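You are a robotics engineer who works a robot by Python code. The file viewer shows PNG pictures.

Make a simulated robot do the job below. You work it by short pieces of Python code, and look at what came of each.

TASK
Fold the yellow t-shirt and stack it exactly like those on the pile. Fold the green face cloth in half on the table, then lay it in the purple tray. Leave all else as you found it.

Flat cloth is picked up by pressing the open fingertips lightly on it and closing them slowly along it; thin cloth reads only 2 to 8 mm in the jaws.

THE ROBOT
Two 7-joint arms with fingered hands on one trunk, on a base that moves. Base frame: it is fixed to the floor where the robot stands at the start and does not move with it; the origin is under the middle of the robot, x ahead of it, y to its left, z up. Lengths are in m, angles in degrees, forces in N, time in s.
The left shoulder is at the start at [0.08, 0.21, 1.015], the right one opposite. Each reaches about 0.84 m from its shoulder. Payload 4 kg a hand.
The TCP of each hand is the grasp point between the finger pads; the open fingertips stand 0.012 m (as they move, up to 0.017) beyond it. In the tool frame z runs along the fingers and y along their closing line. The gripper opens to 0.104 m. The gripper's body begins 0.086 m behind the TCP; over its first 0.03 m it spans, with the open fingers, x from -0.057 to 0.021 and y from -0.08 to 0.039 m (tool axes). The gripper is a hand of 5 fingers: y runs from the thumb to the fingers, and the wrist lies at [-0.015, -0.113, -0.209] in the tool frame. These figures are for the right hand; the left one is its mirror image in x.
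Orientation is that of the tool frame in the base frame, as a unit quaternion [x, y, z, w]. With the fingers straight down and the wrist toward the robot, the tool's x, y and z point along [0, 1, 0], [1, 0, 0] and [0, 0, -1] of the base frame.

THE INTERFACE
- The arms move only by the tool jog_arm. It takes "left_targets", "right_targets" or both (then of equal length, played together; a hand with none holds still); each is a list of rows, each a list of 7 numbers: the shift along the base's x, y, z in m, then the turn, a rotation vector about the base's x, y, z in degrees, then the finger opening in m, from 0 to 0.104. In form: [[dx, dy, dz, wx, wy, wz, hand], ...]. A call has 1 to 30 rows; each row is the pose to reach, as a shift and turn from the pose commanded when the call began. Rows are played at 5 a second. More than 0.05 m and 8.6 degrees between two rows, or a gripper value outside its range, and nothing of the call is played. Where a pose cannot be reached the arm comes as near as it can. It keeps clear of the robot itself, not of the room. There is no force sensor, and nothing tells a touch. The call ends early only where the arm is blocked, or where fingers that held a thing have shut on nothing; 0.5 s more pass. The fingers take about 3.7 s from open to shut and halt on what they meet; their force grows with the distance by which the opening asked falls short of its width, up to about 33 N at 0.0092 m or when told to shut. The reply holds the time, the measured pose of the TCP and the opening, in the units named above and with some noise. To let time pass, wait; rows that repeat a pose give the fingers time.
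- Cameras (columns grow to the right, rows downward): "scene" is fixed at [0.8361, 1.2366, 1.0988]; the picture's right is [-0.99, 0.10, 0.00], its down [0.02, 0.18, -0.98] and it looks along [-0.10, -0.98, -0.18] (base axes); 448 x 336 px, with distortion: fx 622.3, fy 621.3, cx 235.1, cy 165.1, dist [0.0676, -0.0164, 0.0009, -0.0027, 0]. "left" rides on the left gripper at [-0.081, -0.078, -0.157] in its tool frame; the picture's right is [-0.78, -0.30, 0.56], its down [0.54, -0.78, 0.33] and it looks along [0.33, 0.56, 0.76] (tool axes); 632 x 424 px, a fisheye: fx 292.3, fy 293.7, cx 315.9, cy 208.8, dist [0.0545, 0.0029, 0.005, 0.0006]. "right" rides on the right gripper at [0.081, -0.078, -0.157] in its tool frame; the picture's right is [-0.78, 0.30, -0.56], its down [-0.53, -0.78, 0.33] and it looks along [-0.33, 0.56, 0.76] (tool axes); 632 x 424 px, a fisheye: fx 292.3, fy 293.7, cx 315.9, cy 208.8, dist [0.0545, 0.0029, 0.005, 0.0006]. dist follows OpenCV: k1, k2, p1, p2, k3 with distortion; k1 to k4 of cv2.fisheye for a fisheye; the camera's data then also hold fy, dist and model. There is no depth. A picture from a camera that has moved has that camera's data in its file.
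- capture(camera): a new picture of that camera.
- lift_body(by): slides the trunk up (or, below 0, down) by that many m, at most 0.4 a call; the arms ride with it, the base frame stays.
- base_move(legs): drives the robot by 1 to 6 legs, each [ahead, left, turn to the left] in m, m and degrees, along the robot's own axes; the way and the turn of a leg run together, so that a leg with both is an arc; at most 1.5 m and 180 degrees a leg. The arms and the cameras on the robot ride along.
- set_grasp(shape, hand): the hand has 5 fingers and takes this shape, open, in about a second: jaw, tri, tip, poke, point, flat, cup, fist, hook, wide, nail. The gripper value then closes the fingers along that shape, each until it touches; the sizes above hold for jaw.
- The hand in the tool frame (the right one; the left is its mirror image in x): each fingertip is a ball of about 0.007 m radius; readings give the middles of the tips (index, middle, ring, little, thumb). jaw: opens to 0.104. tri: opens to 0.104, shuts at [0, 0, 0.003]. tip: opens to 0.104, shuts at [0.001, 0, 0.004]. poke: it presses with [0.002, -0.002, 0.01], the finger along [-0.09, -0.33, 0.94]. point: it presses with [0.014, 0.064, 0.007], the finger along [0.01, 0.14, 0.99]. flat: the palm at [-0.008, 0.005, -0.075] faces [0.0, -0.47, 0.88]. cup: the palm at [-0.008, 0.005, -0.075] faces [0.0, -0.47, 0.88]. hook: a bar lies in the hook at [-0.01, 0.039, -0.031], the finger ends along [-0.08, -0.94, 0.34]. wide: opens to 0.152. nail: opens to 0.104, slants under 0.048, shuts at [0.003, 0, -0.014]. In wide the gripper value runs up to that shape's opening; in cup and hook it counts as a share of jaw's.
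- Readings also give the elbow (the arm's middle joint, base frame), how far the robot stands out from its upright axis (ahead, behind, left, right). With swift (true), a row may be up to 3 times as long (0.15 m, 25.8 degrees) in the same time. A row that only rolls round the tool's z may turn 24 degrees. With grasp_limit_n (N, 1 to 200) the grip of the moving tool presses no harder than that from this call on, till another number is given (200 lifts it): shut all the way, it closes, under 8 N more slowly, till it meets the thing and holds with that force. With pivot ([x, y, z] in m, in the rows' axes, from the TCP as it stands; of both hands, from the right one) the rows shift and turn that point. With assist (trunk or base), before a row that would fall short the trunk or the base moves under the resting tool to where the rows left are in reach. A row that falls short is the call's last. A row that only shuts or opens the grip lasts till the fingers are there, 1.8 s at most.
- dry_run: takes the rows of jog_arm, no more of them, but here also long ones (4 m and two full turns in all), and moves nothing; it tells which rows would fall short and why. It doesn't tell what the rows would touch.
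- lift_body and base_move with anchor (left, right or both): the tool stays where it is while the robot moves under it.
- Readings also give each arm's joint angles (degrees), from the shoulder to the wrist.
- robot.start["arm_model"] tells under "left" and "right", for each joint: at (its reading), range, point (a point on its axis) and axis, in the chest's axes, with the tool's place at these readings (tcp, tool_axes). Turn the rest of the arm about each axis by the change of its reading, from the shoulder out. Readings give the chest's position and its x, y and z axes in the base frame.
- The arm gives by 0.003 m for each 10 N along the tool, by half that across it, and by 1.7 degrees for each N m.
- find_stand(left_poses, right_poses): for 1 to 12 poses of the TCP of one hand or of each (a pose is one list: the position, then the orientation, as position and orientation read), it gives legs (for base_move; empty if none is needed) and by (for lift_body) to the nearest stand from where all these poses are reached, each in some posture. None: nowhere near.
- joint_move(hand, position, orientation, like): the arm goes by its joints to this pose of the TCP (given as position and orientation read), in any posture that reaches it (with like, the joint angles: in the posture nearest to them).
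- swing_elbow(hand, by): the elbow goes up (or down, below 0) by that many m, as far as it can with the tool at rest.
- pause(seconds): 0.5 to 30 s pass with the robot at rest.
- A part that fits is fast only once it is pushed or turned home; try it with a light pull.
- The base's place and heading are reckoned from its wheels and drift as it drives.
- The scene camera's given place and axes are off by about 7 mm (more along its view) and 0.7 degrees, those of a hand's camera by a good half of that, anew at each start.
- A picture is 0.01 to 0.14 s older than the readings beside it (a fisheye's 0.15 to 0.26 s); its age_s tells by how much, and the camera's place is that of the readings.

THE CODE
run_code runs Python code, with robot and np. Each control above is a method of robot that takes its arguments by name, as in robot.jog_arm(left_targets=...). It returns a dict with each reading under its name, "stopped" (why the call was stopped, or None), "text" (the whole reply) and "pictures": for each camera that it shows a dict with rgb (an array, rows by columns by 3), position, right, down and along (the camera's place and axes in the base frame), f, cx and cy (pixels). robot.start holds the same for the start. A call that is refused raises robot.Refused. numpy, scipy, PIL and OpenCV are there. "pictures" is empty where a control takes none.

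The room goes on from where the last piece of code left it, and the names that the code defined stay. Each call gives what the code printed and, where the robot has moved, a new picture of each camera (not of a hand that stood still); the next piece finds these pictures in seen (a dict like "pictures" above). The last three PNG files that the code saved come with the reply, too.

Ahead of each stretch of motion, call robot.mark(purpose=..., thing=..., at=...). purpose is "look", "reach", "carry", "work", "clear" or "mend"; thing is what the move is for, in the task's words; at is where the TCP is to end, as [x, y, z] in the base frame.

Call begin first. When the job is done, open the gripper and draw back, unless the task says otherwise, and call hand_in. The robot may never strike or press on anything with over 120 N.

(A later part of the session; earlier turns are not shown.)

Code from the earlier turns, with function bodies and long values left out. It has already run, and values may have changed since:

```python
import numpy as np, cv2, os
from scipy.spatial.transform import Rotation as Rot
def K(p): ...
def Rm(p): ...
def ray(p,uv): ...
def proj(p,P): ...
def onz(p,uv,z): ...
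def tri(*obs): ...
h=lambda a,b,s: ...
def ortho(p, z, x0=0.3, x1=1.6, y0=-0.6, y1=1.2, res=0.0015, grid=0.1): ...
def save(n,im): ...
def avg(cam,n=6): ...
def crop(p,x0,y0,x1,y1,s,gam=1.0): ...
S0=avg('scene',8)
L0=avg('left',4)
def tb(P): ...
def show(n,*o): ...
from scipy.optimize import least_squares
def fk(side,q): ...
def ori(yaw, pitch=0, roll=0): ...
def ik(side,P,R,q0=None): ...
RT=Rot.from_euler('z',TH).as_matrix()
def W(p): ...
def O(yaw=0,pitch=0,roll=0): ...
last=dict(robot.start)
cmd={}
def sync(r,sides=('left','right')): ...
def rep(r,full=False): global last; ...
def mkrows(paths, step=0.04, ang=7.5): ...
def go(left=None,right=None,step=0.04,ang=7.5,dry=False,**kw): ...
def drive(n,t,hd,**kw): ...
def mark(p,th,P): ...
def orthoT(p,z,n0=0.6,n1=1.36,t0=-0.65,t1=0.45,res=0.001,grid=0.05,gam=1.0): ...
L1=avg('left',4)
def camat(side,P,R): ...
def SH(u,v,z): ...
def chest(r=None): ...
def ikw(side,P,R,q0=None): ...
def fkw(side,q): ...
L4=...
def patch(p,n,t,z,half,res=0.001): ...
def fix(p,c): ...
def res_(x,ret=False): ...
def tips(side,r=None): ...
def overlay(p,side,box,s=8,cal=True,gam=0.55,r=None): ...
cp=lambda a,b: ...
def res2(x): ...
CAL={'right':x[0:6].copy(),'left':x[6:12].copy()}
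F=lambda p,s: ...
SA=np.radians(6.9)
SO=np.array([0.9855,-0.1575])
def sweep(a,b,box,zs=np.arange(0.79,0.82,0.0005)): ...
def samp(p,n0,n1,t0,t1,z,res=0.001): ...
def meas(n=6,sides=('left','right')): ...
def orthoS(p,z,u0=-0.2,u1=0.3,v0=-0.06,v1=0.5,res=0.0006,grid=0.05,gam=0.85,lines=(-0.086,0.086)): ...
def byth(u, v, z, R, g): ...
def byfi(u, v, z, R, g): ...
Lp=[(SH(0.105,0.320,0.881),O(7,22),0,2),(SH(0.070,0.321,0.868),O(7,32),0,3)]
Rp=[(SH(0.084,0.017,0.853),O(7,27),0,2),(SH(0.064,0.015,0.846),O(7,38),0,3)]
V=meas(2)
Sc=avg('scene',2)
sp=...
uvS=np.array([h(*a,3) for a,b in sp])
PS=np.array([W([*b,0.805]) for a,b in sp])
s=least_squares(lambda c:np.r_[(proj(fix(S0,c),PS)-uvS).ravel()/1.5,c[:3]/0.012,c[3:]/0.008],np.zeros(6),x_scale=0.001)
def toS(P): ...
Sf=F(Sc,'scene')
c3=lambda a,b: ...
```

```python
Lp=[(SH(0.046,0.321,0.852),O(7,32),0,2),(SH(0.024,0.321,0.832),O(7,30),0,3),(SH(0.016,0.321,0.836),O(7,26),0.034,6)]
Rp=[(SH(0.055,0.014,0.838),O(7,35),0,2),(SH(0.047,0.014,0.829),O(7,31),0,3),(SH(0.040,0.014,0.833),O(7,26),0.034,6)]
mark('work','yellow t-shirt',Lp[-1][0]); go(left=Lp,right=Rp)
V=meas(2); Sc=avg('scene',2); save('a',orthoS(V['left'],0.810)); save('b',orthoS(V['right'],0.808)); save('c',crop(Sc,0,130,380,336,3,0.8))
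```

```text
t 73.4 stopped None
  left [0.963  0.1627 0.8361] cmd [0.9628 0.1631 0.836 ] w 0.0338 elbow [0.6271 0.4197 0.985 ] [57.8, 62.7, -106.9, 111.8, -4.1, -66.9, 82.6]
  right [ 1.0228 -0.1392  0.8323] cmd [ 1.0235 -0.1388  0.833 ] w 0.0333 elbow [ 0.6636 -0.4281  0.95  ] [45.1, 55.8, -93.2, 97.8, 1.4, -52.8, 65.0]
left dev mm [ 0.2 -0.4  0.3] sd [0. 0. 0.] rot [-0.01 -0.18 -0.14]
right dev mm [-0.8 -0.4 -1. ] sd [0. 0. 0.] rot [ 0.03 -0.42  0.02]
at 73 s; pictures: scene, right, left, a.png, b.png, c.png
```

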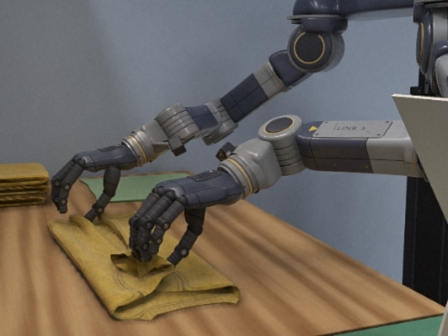

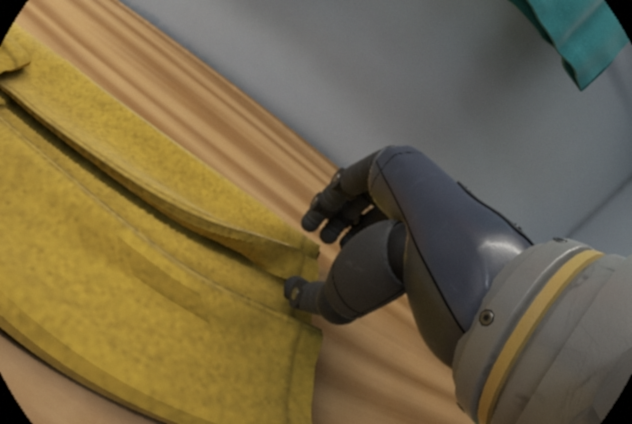

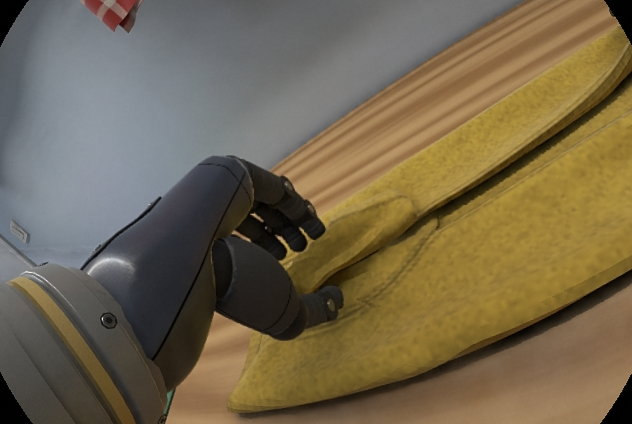

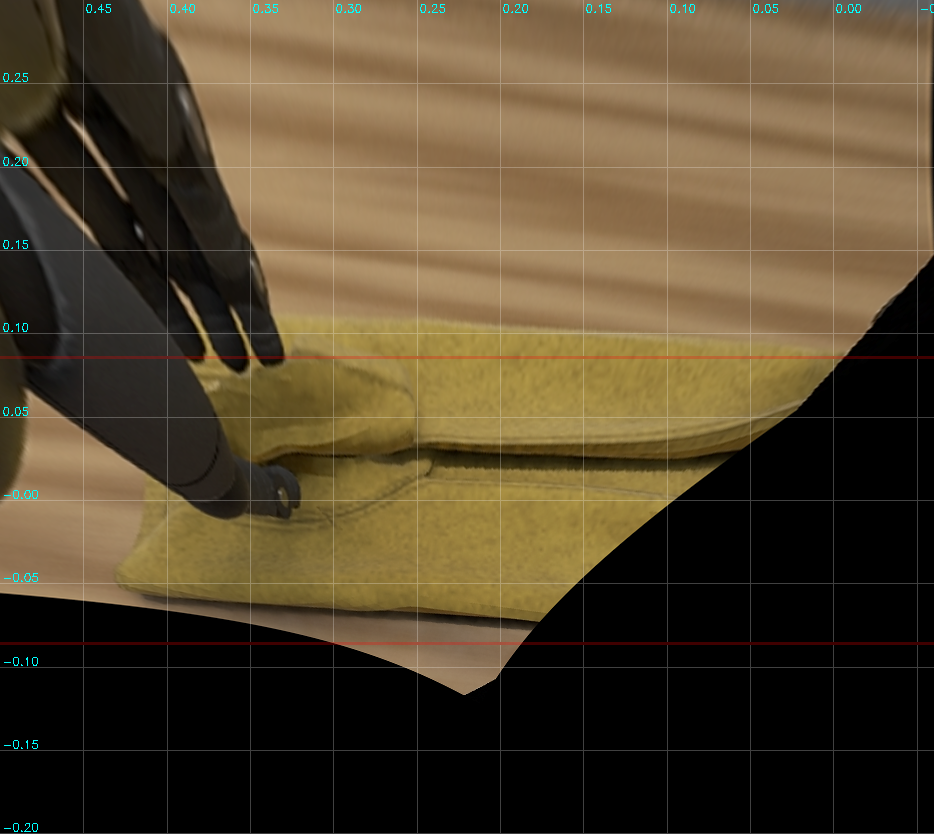

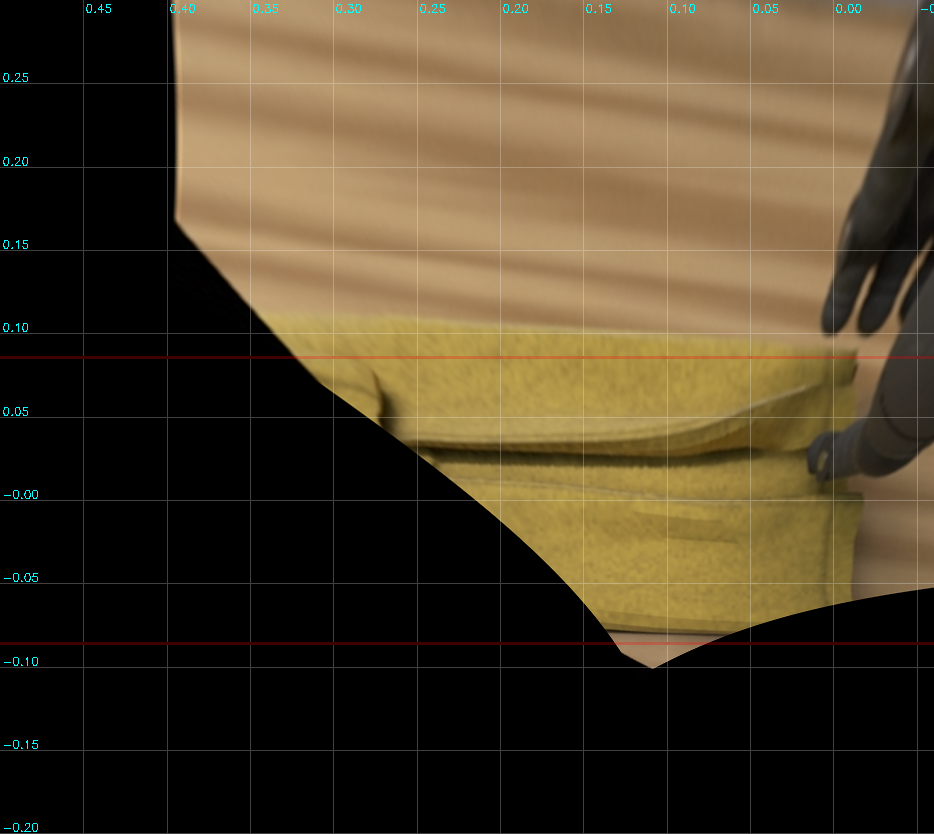

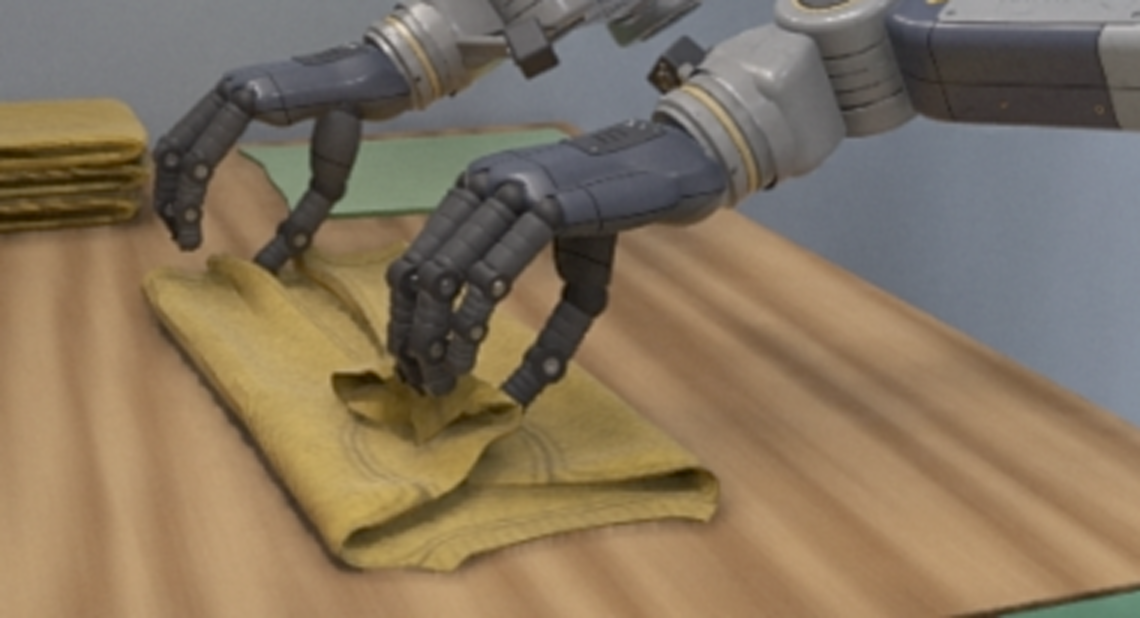

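```python
g=0.03
def fp(u,v,z,p,n): return (byfi(u,v,z,O(7,p),g),O(7,p),g,n)
Lp=[fp(0.055,0.312,0.865,12,2),fp(0.092,0.305,0.858,-6,3),fp(0.096,0.303,0.828,-16,3),fp(0.06,0.303,0.825,-16,3),fp(-0.04,0.305,0.826,-16,8),fp(-0.05,0.305,0.87,-12,2)]
Rp=[fp(0.068,0.018,0.856,12,2),fp(0.084,0.022,0.845,-6,3),fp(0.085,0.024,0.823,-16,3),fp(0.065,0.024,0.821,-16,3),fp(0.014,0.024,0.820,-16,8),fp(0.005,0.024,0.87,-12,2)]
d=go(left=Lp,right=Rp,dry=True)
if 'every row is in reach' in d['text']:
    mark('work','yellow t-shirt',Lp[-1][0]); go(left=Lp,right=Rp)
    V=meas(2); Sc=avg('scene',2); save('a',orthoS(V['left'],0.810)); save('b',orthoS(V['right'],0.808)); save('c',crop(Sc,0,130,380,336,3,0.8))
```

```text
21 rows: every row is in reach
left fingertips at the last pose, as now bent (base frame): [[0.825, 0.388, 0.87], [0.819, 0.403, 0.87], [0.812, 0.419, 0.873], [0.811, 0.435, 0.885], [0.779, 0.374, 0.881]]
right fingertips at the last pose, as now bent (base frame): [[0.983, 0.164, 0.869], [0.99, 0.149, 0.869], [0.998, 0.134, 0.873], [1.008, 0.122, 0.884], [0.942, 0.139, 0.88]]
t 78.1 stopped None
  left [0.8784 0.1363 0.8787] cmd [0.8787 0.1368 0.8785] w 0.031 elbow [0.6836 0.4131 1.062 ] [47.6, 79.4, -84.9, 110.5, 58.5, -88.8, 67.3]
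  right [ 0.9665 -0.1367  0.878 ] cmd [ 0.967  -0.1356  0.8785] w 0.0308 elbow [ 0.7396 -0.4082  1.048 ] [31.8, 77.2, -78.7, 87.8, 58.3, -83.0, 45.9]
left dev mm [-0.5 -0.5  0.3] sd [0. 0. 0.] rot [-0.09 -0.   -0.05]
right dev mm [-0.6 -1.1 -0.2] sd [0. 0. 0.] rot [-0.13 -0.12  0.15]
at 78 s; pictures: scene, right, left, a.png, b.png, c.png
```

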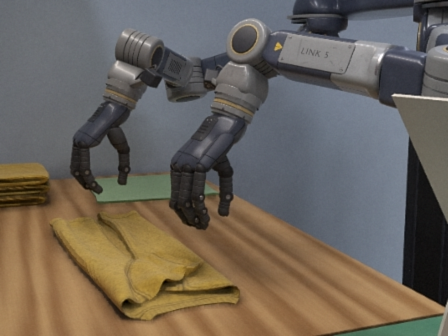

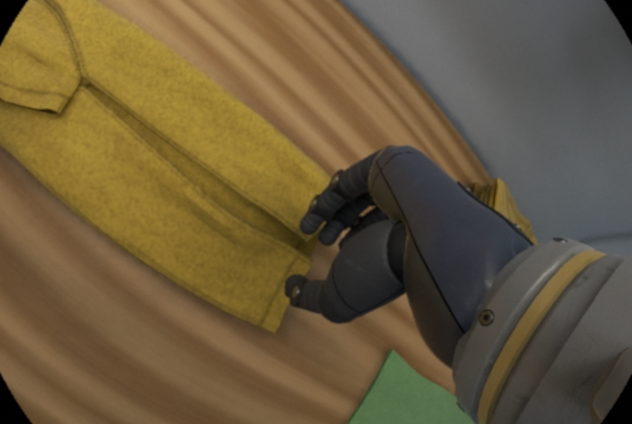

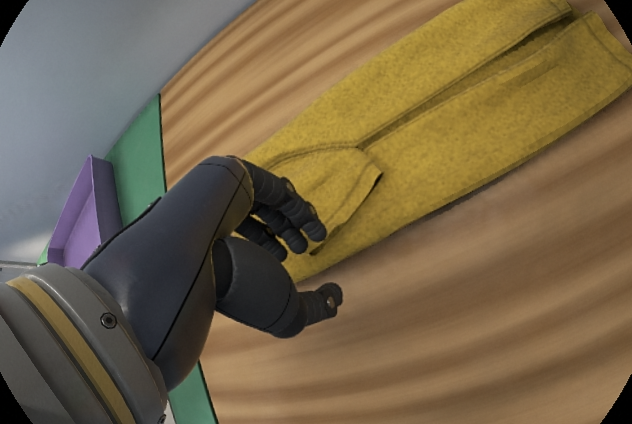

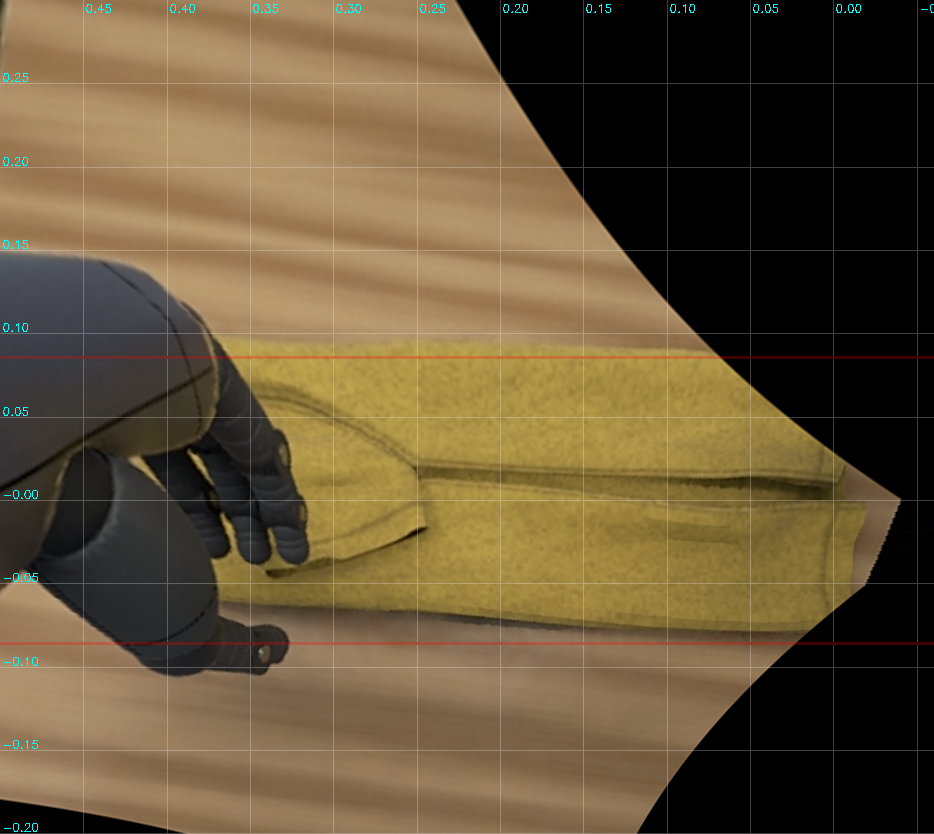

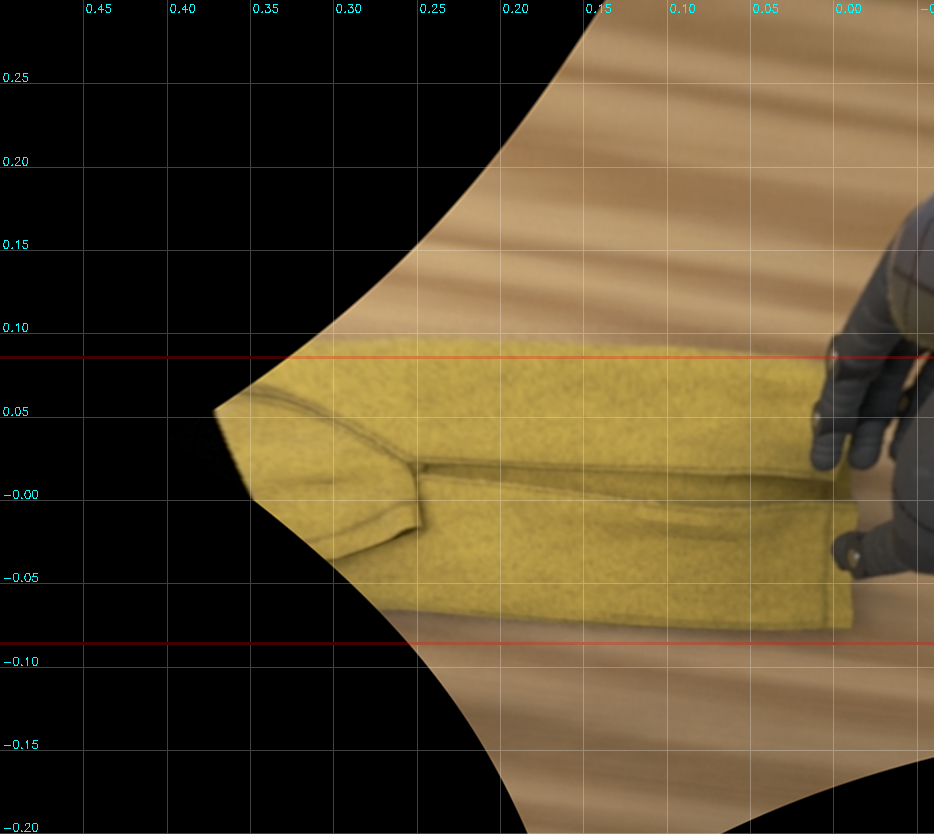

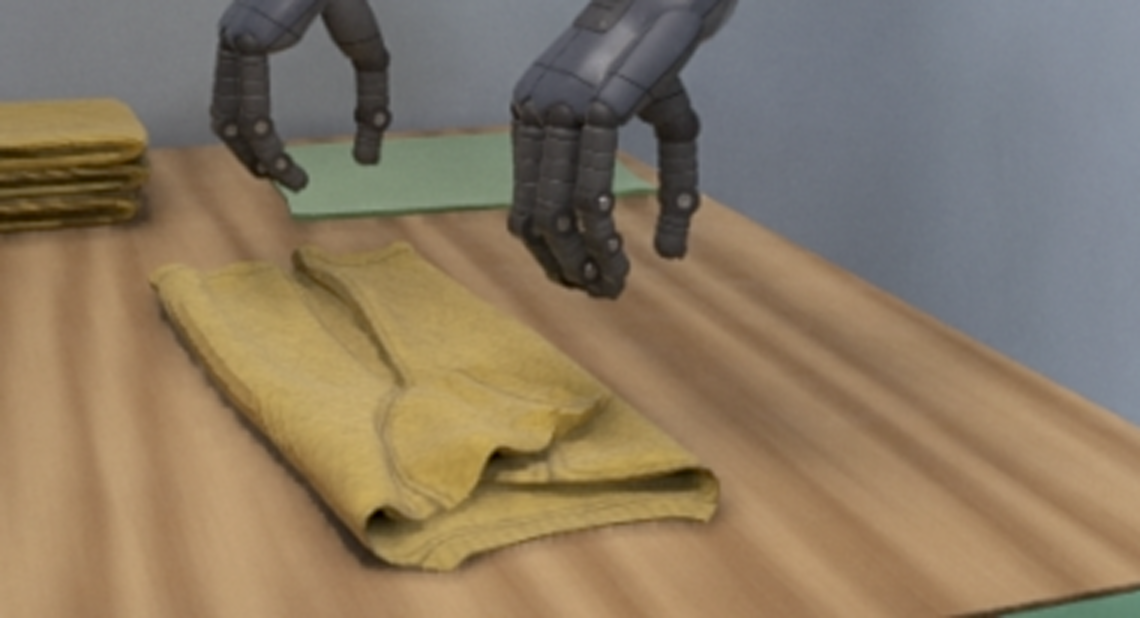

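```python
def chest_at(n,t,hd,z=1.117): return W([n,t,z]),RT@Rot.from_euler('z',hd,degrees=True).as_matrix()
def simpath(side,poses,stand,q0=None,verbose=False):
    c,A=chest_at(*stand); q=np.array(q0 if q0 is not None else last[side+'_joint angles']); out=[]
    for P,R in poses:
        q,e=ik(side,A.T@(P-c),A.T@R,q); _,_,pts=fk(side,q); el=tb(c+A@pts[3]); out.append((e,q.copy(),el))
        if verbose: print(side,round(e,1),q.round(),'elbow',el.round(2),'wrist',tb(c+A@pts[5]).round(2))
    return out
def cpath(u0,u1,yaw0,yaw1,p0,p1):
    ps=[]
    for a in np.linspace(0,1,7):
        ps.append((SH(u0+(u1-u0)*a,0.21-(-0.175*np.cos(np.pi*a)),0.813+0.165*np.sin(np.pi*a)+0.025*a),O(yaw0+(yaw1-yaw0)*a,p0+(p1-p0)*a)))
    return ps
for name,(ul,ur) in {'L far':((0.075,0.06),(-0.04,-0.055)),'L near':((-0.04,-0.055),(0.075,0.06))}.items():
  for stand in [(0.415,-0.03,0),(0.45,0.0,0),(0.45,0.05,0),(0.45,0.0,-15),(0.45,0.05,-15),(0.45,0.03,10)]:
    a=simpath('left',cpath(*ul,-85,-85,0,-25),stand); b=simpath('right',cpath(*ur,95,95,0,25),stand)
    print(name,stand,'L err',round(max(o[0] for o in a),1),'min j4',round(min(o[1][3] for o in a)),'R err',round(max(o[0] for o in b),1),'min j4',round(min(o[1][3] for o in b)))
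print('column front',tb(onz(Sf,[(402,283)],0.70)),[tb(Sf['position']+ray(Sf,(404,230))[0]*d).round(3) for d in (1.0,1.1,1.2)])
```

```text
L far (0.415, -0.03, 0) L err 19.6 min j4 5 R err 0.0 min j4 33
L far (0.45, 0.0, 0) L err 9.0 min j4 5 R err 0.0 min j4 53
L far (0.45, 0.05, 0) L err 26.2 min j4 5 R err 0.0 min j4 64
L far (0.45, 0.0, -15) L err 0.0 min j4 38 R err 0.0 min j4 29
L far (0.45, 0.05, -15) L err 0.0 min j4 22 R err 0.0 min j4 43
L far (0.45, 0.03, 10) L err 43.1 min j4 5 R err 0.0 min j4 72
L near (0.415, -0.03, 0) L err 0.0 min j4 46 R err 43.6 min j4 5
L near (0.45, 0.0, 0) L err 0.0 min j4 51 R err 13.0 min j4 5
L near (0.45, 0.05, 0) L err 0.0 min j4 37 R err 0.0 min j4 13
L near (0.45, 0.0, -15) L err 0.0 min j4 70 R err 50.0 min j4 5
L near (0.45, 0.05, -15) L err 0.0 min j4 59 R err 33.2 min j4 5
L near (0.45, 0.03, 10) L err 0.0 min j4 24 R err 0.0 min j4 34
column front [[0.4874 0.0663 0.7   ]] [array([0.567, 0.166, 0.832]), array([0.507, 0.09 , 0.805]), array([0.448, 0.014, 0.779])]
at 78 s; pictures: none, as the robot has not moved
```

```python
show('lid corner',(F(S0,'scene'),h(1178,287,3)),(F(L0,'left'),h(130,452,2)))
show('tray corner',(F(L4,'left'),(132,122)),(F(L0,'left'),h(270,359,2)),(V['left'],(91,155)))
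save('a',crop(L1,130,280,340,424,5,0.8)); save('b',orthoT(F(L4,'left'),0.85,0.6,1.4,0.3,1.1,0.001)); save('c',orthoT(F(L1,'left'),0.80,0.55,1.0,0.3,0.8,0.0006))
```

```text
lid corner [0.6711 0.7388 1.0613] [0.0052, 0.0052] table frame [0.856  0.5133 1.0613]
tray corner [1.0504 0.9408 0.8455] [0.002, 0.0008, 0.0021] table frame [1.2775 0.597  0.8455]
at 78 s; pictures: a.png, b.png, c.png
```

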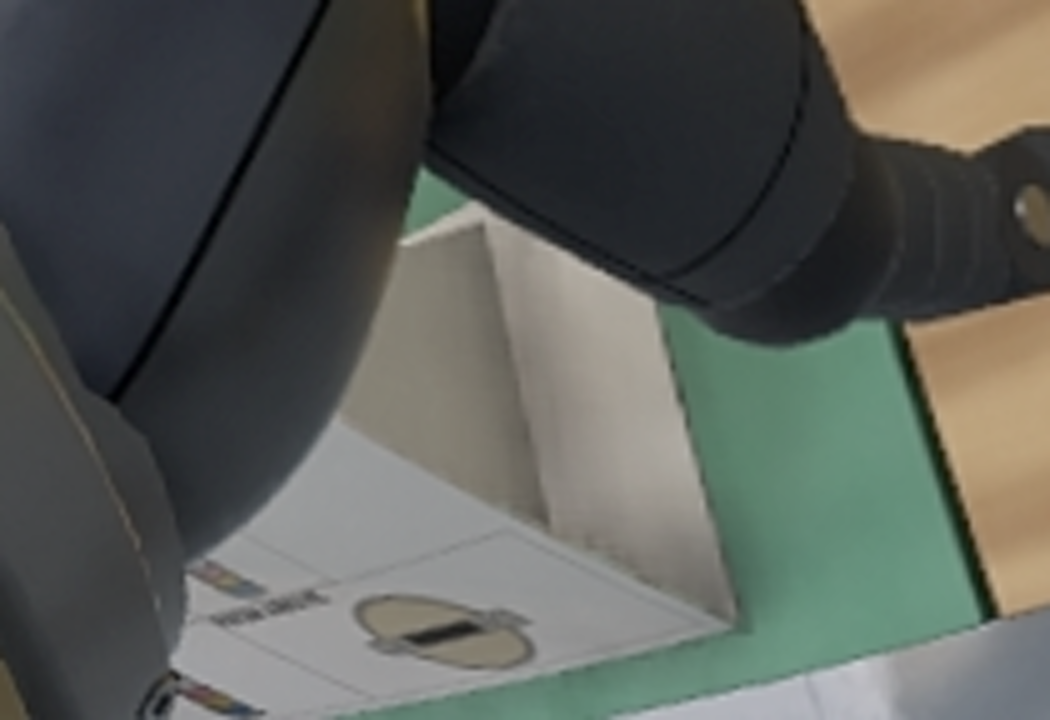

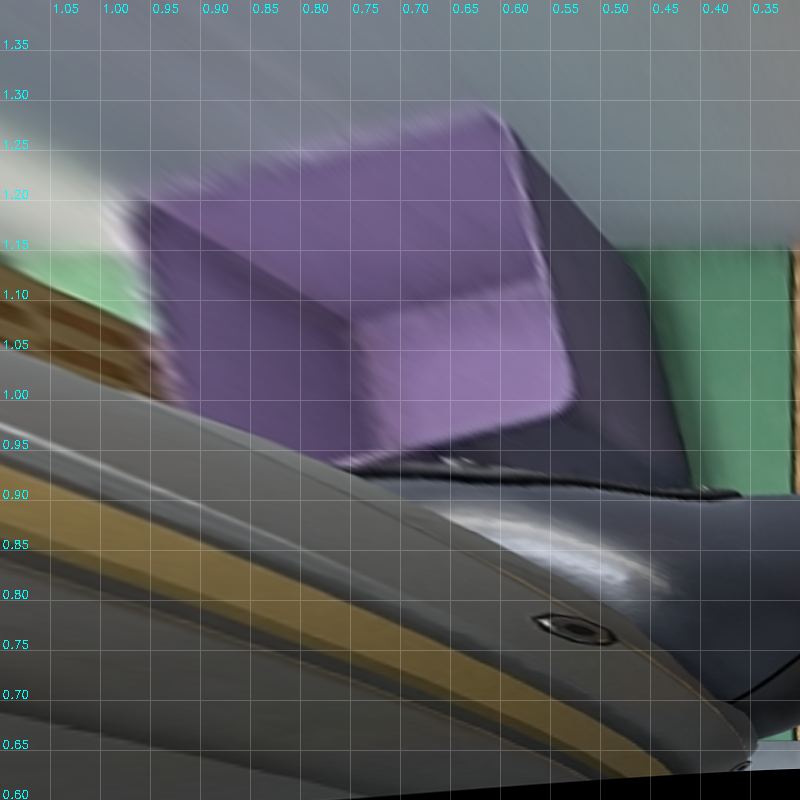

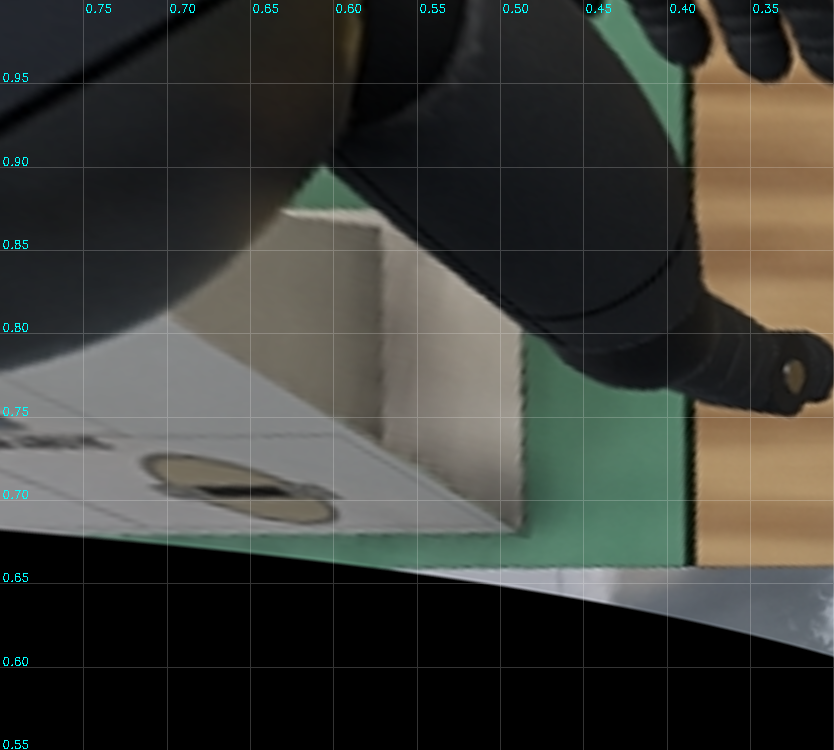

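```python
CARD=np.array([[0.68+0.16*a,0.487,0.80+0.262*a] for a in np.linspace(0,1,8)]+[[0.84,t,1.062] for t in np.linspace(0.5,0.8,7)])
def cardgap(stand,q):
    c,A=chest_at(*stand); p,_,pts=fk('left',q); J=[tb(c+A@x) for x in (pts[1],pts[3],pts[5],p)]
    S_=np.concatenate([np.linspace(J[i],J[i+1],12) for i in range(3)])
    return np.linalg.norm(S_[:,None]-CARD[None],axis=2).min()
for stand in [(0.49,-0.03,0),(0.49,0.0,0),(0.47,0.0,0),(0.49,-0.03,8),(0.47,0.02,0)]:
    a=simpath('left',cpath(-0.04,-0.055,-70,-70,0,-25),stand); b=simpath('right',cpath(0.072,0.057,80,80,0,25),stand)
    print(stand,'L',round(max(o[0] for o in a),1),round(min(o[1][3] for o in a)),'card',round(min(cardgap(stand,o[1]) for o in a),3),'R',round(max(o[0] for o in b),1),round(min(o[1][3] for o in b)))
stand=(0.49,-0.02,0)
_=simpath('left',cpath(-0.04,-0.055,-70,-70,0,-25),stand,verbose=True); _=simpath('right',cpath(0.072,0.057,80,80,0,25),stand,verbose=True)
```

```text
(0.49, -0.03, 0) L 0.0 70 card 0.115 R 0.0 26
(0.49, 0.0, 0) L 0.0 64 card 0.094 R 0.0 37
(0.47, 0.0, 0) L 0.0 58 card 0.105 R 0.0 28
(0.49, -0.03, 8) L 0.0 60 card 0.118 R 0.0 42
(0.47, 0.02, 0) L 0.0 54 card 0.093 R 0.0 34
left 0.0 [ 77.  55. -82. 101.  86. -80. -52.] elbow [0.6  0.43 0.94] wrist [0.87 0.33 1.02]
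left 0.0 [ 68.  68. -73. 106.  92. -86. -36.] elbow [0.65 0.45 1.  ] wrist [0.88 0.29 1.12]
left 0.0 [ 53.  81. -67. 105.  96. -88. -18.] elbow [0.73 0.43 1.06] wrist [0.89 0.21 1.19]
left 0.0 [ 34.  89. -68.  99.  95. -88.  -5.] elbow [0.81 0.37 1.11] wrist [0.9  0.11 1.22]
left 0.0 [ 16.  92. -74.  88.  91. -86.   2.] elbow [0.85 0.29 1.12] wrist [0.92 0.01 1.21]
left 0.0 [  2.  88. -81.  77.  85. -82.   4.] elbow [0.87 0.22 1.11] wrist [ 0.93 -0.07  1.15]
left 0.0 [ -5.  82. -87.  68.  81. -78.   3.] elbow [0.87 0.18 1.07] wrist [ 0.94 -0.11  1.08]
right 0.0 [-25.  73. -64.  30.  80. -56. -35.] elbow [ 0.83 -0.13  1.02] wrist [1.01 0.12 1.02]
right 0.0 [-15.  77. -63.  46.  79. -62. -27.] elbow [ 0.85 -0.17  1.04] wrist [1.   0.08 1.1 ]
right 0.0 [ -2.  78. -59.  60.  82. -68. -26.] elbow [ 0.86 -0.24  1.05] wrist [1.01 0.   1.15]
right 0.0 [ 12.  75. -55.  70.  87. -73. -30.] elbow [ 0.85 -0.3   1.03] wrist [ 1.01 -0.1   1.17]
right 0.0 [ 24.  68. -52.  75.  91. -77. -41.] elbow [ 0.81 -0.36  0.99] wrist [ 1.02 -0.2   1.14]
right 0.0 [ 33.  58. -51.  73.  93. -79. -55.] elbow [ 0.77 -0.38  0.95] wrist [ 1.02 -0.27  1.07]
right 0.0 [ 36.  49. -51.  67.  94. -77. -71.] elbow [ 0.73 -0.37  0.91] wrist [ 1.02 -0.31  0.98]
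at 78 s; pictures: none, as the robot has not moved
```

```python
def preimg(P,R,n,t,hd):
    x,y,a=last['robot x, y, heading']; Rn=Rot.from_euler('z',a,degrees=True).as_matrix(); Rt=RT@Rot.from_euler('z',hd,degrees=True).as_matrix()
    M=Rn@Rt.T; return np.array([x,y,0])+M@(P-W([n,t,0])),M@R
stand=(0.48,-0.03,6)
PA,RA=SH(-0.040,0.392,0.875),O(-70,2); PB,RB=SH(0.072,0.392,0.875),O(80,2)
Lp=[(*preimg(PA,RA,*stand),0.04)]; Rp=[(*preimg(PB,RB,*stand),0.04)]
print(tb(Lp[0][0]),tb(Rp[0][0]))
d=go(left=Lp,right=Rp,dry=True)
if 'every row is in reach' in d['text']:
    mark('reach','yellow t-shirt',PA); go(left=Lp,right=Rp)
    print('card gap after the drive',cardgap(stand,np.array(last['left_joint angles'])))
```

```text
[0.8583 0.1829 0.875 ] [0.9703 0.1849 0.875 ]
12 rows: every row is in reach
left fingertips at the last pose, as now bent (base frame): [[0.776, 0.401, 0.872], [0.79, 0.409, 0.872], [0.805, 0.417, 0.876], [0.818, 0.424, 0.888], [0.758, 0.441, 0.871]]
right fingertips at the last pose, as now bent (base frame): [[0.869, 0.479, 0.872], [0.886, 0.479, 0.872], [0.902, 0.481, 0.876], [0.918, 0.482, 0.888], [0.875, 0.434, 0.871]]
t 81.5 stopped None
  left [0.8584 0.1832 0.8752] cmd [0.8583 0.1829 0.875 ] w 0.0395 elbow [0.5873 0.4505 1.014 ] [67.9, 70.5, -80.3, 98.3, 101.0, -75.8, -50.1]
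  right [0.97   0.1845 0.8742] cmd [0.9703 0.1849 0.875 ] w 0.0399 elbow [ 0.7903 -0.1916  1.0479] [-12.7, 77.8, -70.0, 44.5, 82.1, -58.1, -23.4]
card gap after the drive 0.12037649533366533
at 81 s; pictures: scene, right, left
```

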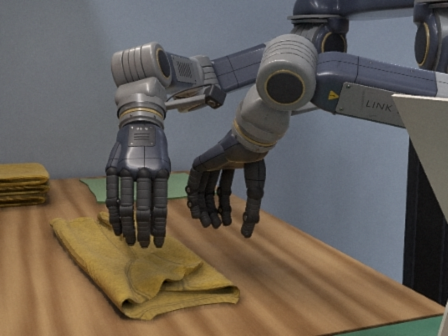

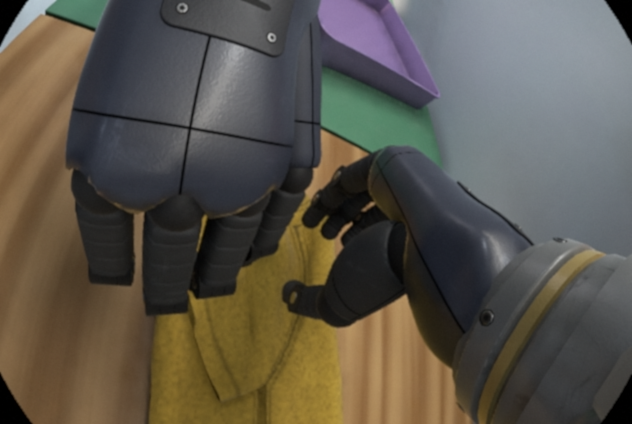

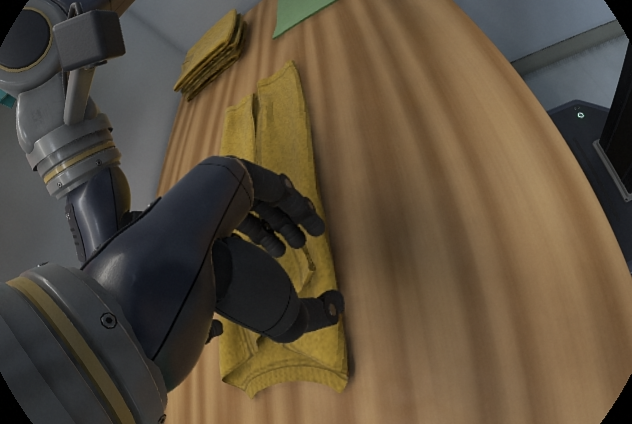

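```python
Lk=F(seen['left'],'left'); print('column foot',tb(onz(Lk,[(594,141),(603,165),(625,205)],0.14)))
save('c',orthoS(Lk,0.81))
if tb(onz(Lk,[(594,141)],0.14))[0,0]<0.55:
    mark('reach','yellow t-shirt',PA); r=drive(*stand)
    V=meas(2); Sc=avg('scene',2); save('a',orthoS(V['left'],0.810,-0.12,0.16,0.24,0.48,0.0003,0.02)); save('b',orthoS(V['right'],0.812,-0.12,0.16,0.24,0.48,0.0003,0.02))
    print(toS(cmd['left'][0]),toS(cmd['right'][0]))
```

```text
column foot [[ 0.2964 -0.1711  0.14  ]
 [ 0.3127 -0.0886  0.14  ]
 [ 0.3112  0.0457  0.14  ]]
t 83.1 stopped None
  left [0.9007 0.2253 0.8751] cmd [0.9007 0.2253 0.8751] w 0.0395 elbow [0.6049 0.464  1.014 ] [67.7, 70.5, -80.3, 98.1, 101.2, -75.9, -50.0]
  right [1.0113 0.2387 0.8745] cmd [1.0113 0.2387 0.8745] w 0.0399 elbow [ 0.8709 -0.1533  1.048 ] [-12.7, 77.8, -70.0, 44.6, 82.0, -58.1, -23.3]
base [ 0.4881 -0.028   0.    ] 5.599999999999998 [0.62, 0.27, 0.55, 0.29]
left dev mm [ 0.   0.1 -0. ] sd [0. 0. 0.] rot [ 0.1   0.06 -0.15]
right dev mm [ 1.3 -0.1  0.1] sd [0. 0. 0.] rot [-0.12 -0.21 -0.09]
[-0.0382  0.3902  0.8751] [0.0732 0.3902 0.8745]
at 83 s; pictures: scene, right, left, c.png, a.png, b.png
```

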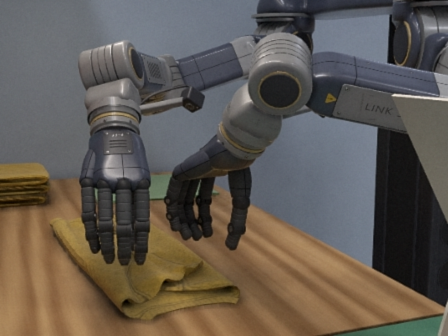

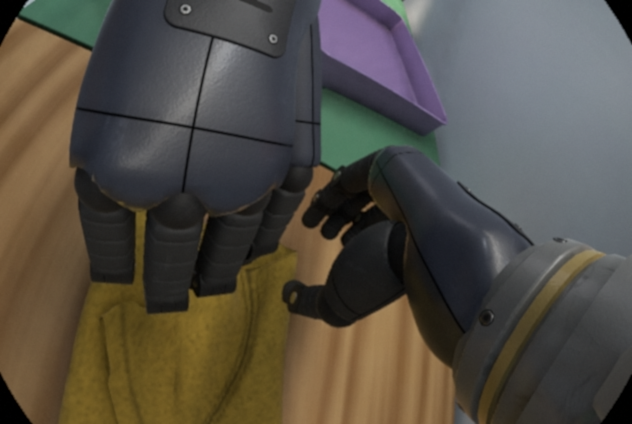

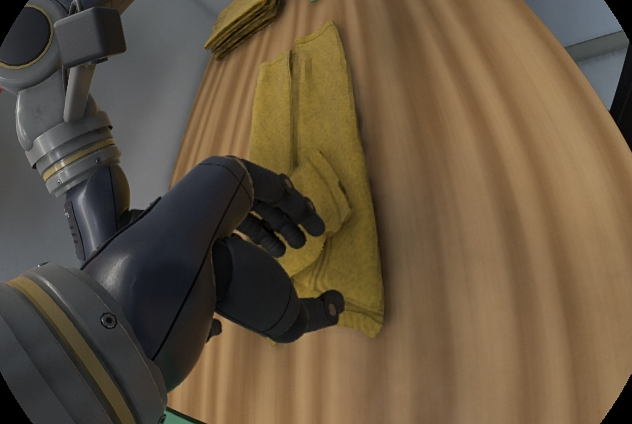

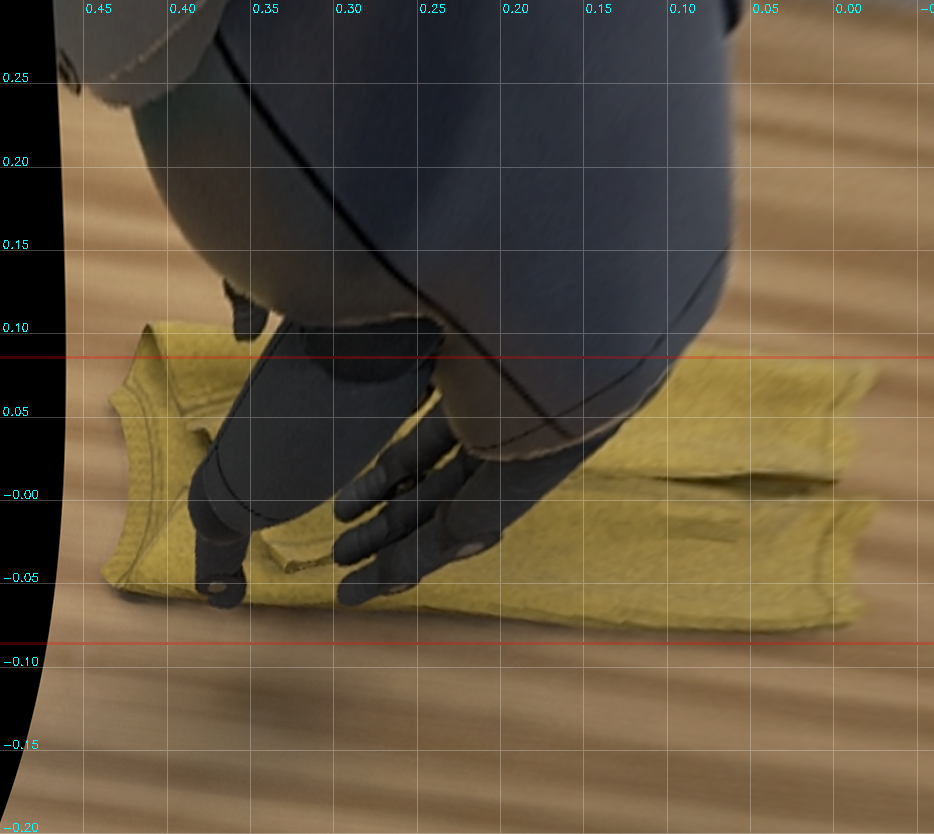

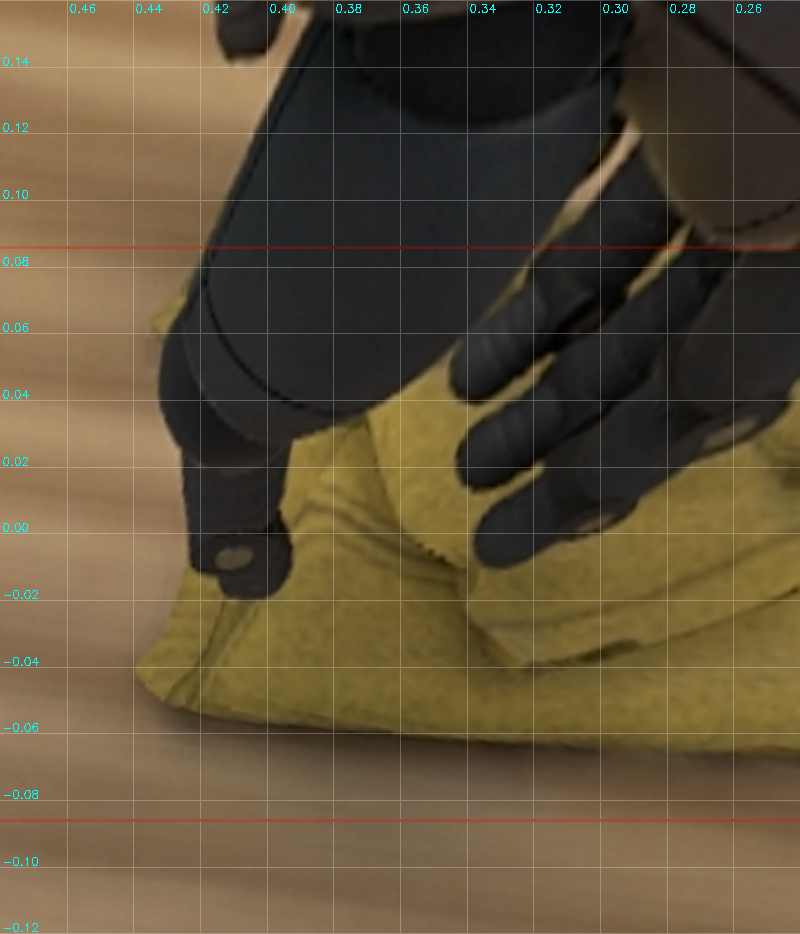

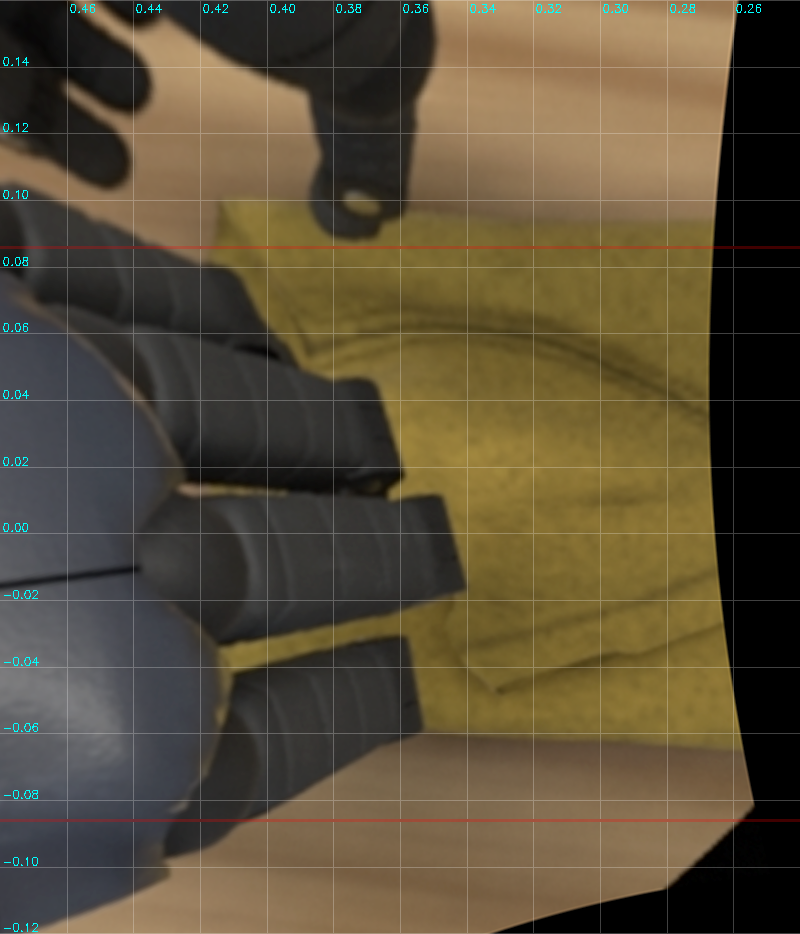

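```python
RA=O(-70,2.5); RB=O(80,1.5)
yA=RA[:,1]*[1,1,0]; yB=RB[:,1]*[1,1,0]
A0=SH(-0.036,0.391,0.8135); B0=SH(0.074,0.385,0.814); up=np.array([0,0,1.])
A1=A0+0.013*yA; B1=B0-0.019*yB
Lp=[(A0+0.016*up,RA,0.04,3),(A0,RA,0.04,4),(A1,RA,0.0,11),(A1,RA,0.0,2)]
Rp=[(B0+0.016*up,RB,0.04,3),(B0,RB,0.04,4),(B1,RB,0.0,11),(B1,RB,0.0,2)]
d=go(left=Lp,right=Rp,dry=True)
if 'every row is in reach' in d['text']:
    mark('reach','yellow t-shirt',A1)
    try: go(left=Lp,right=Rp,grasp_limit_n=14)
    except RuntimeError: pass
    print(last['left_fingertips'],last['right_fingertips']); print(tips('left')[:,2],tips('right')[:,2])
    V=meas(2); save('a',crop(V['left'],220,130,450,340,4,0.6)); save('b',crop(V['right'],180,130,420,340,4,0.6)); save('c',crop(avg('scene',2),40,210,280,336,5,0.7))
```

```text
20 rows: every row is in reach
left fingertips at the last pose, as now bent (base frame): [[0.819, 0.441, 0.811], [0.832, 0.452, 0.811], [0.846, 0.462, 0.815], [0.859, 0.47, 0.827], [0.791, 0.488, 0.809]]
right fingertips at the last pose, as now bent (base frame): [[0.895, 0.524, 0.811], [0.912, 0.526, 0.811], [0.929, 0.529, 0.815], [0.942, 0.532, 0.827], [0.907, 0.471, 0.81]]
t 87.6 stopped None
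  left [0.9073 0.2147 0.8147] cmd [0.9072 0.2141 0.8135] w 0.0068 elbow [0.6028 0.45   0.982 ] [67.3, 63.3, -86.3, 95.0, 94.9, -70.7, -54.7]
  right [1.009  0.2151 0.8141] cmd [1.0094 0.2149 0.814 ] w 0.007 elbow [ 0.8636 -0.174   1.011 ] [-9.2, 70.4, -70.8, 47.7, 78.3, -54.2, -25.5]
[[-0.0058, 0.0105, 0.0036], [0.0107, 0.0107, 0.0042], [0.0285, 0.0055, 0.0004], [0.043, 0.0081, -0.0124], [-0.0006, -0.0049, 0.0009]] [[0.0074, 0.011, 0.0041], [-0.0104, 0.0088, 0.0034], [-0.028, 0.0063, 0.0005], [-0.043, 0.0081, -0.0125], [0.0005, -0.0026, 0.0002]]
[0.8116 0.811  0.8146 0.8275 0.8136] [0.8103 0.8109 0.8138 0.8268 0.8138]
left dev mm [0.2 0.6 1.2] sd [0. 0. 0.] rot [ 0.03 -0.13 -0.37]
right dev mm [1.  0.3 0.4] sd [0. 0. 0.] rot [ 0.07 -0.21 -0.05]
at 88 s; pictures: scene, right, left, a.png, b.png, c.png
```

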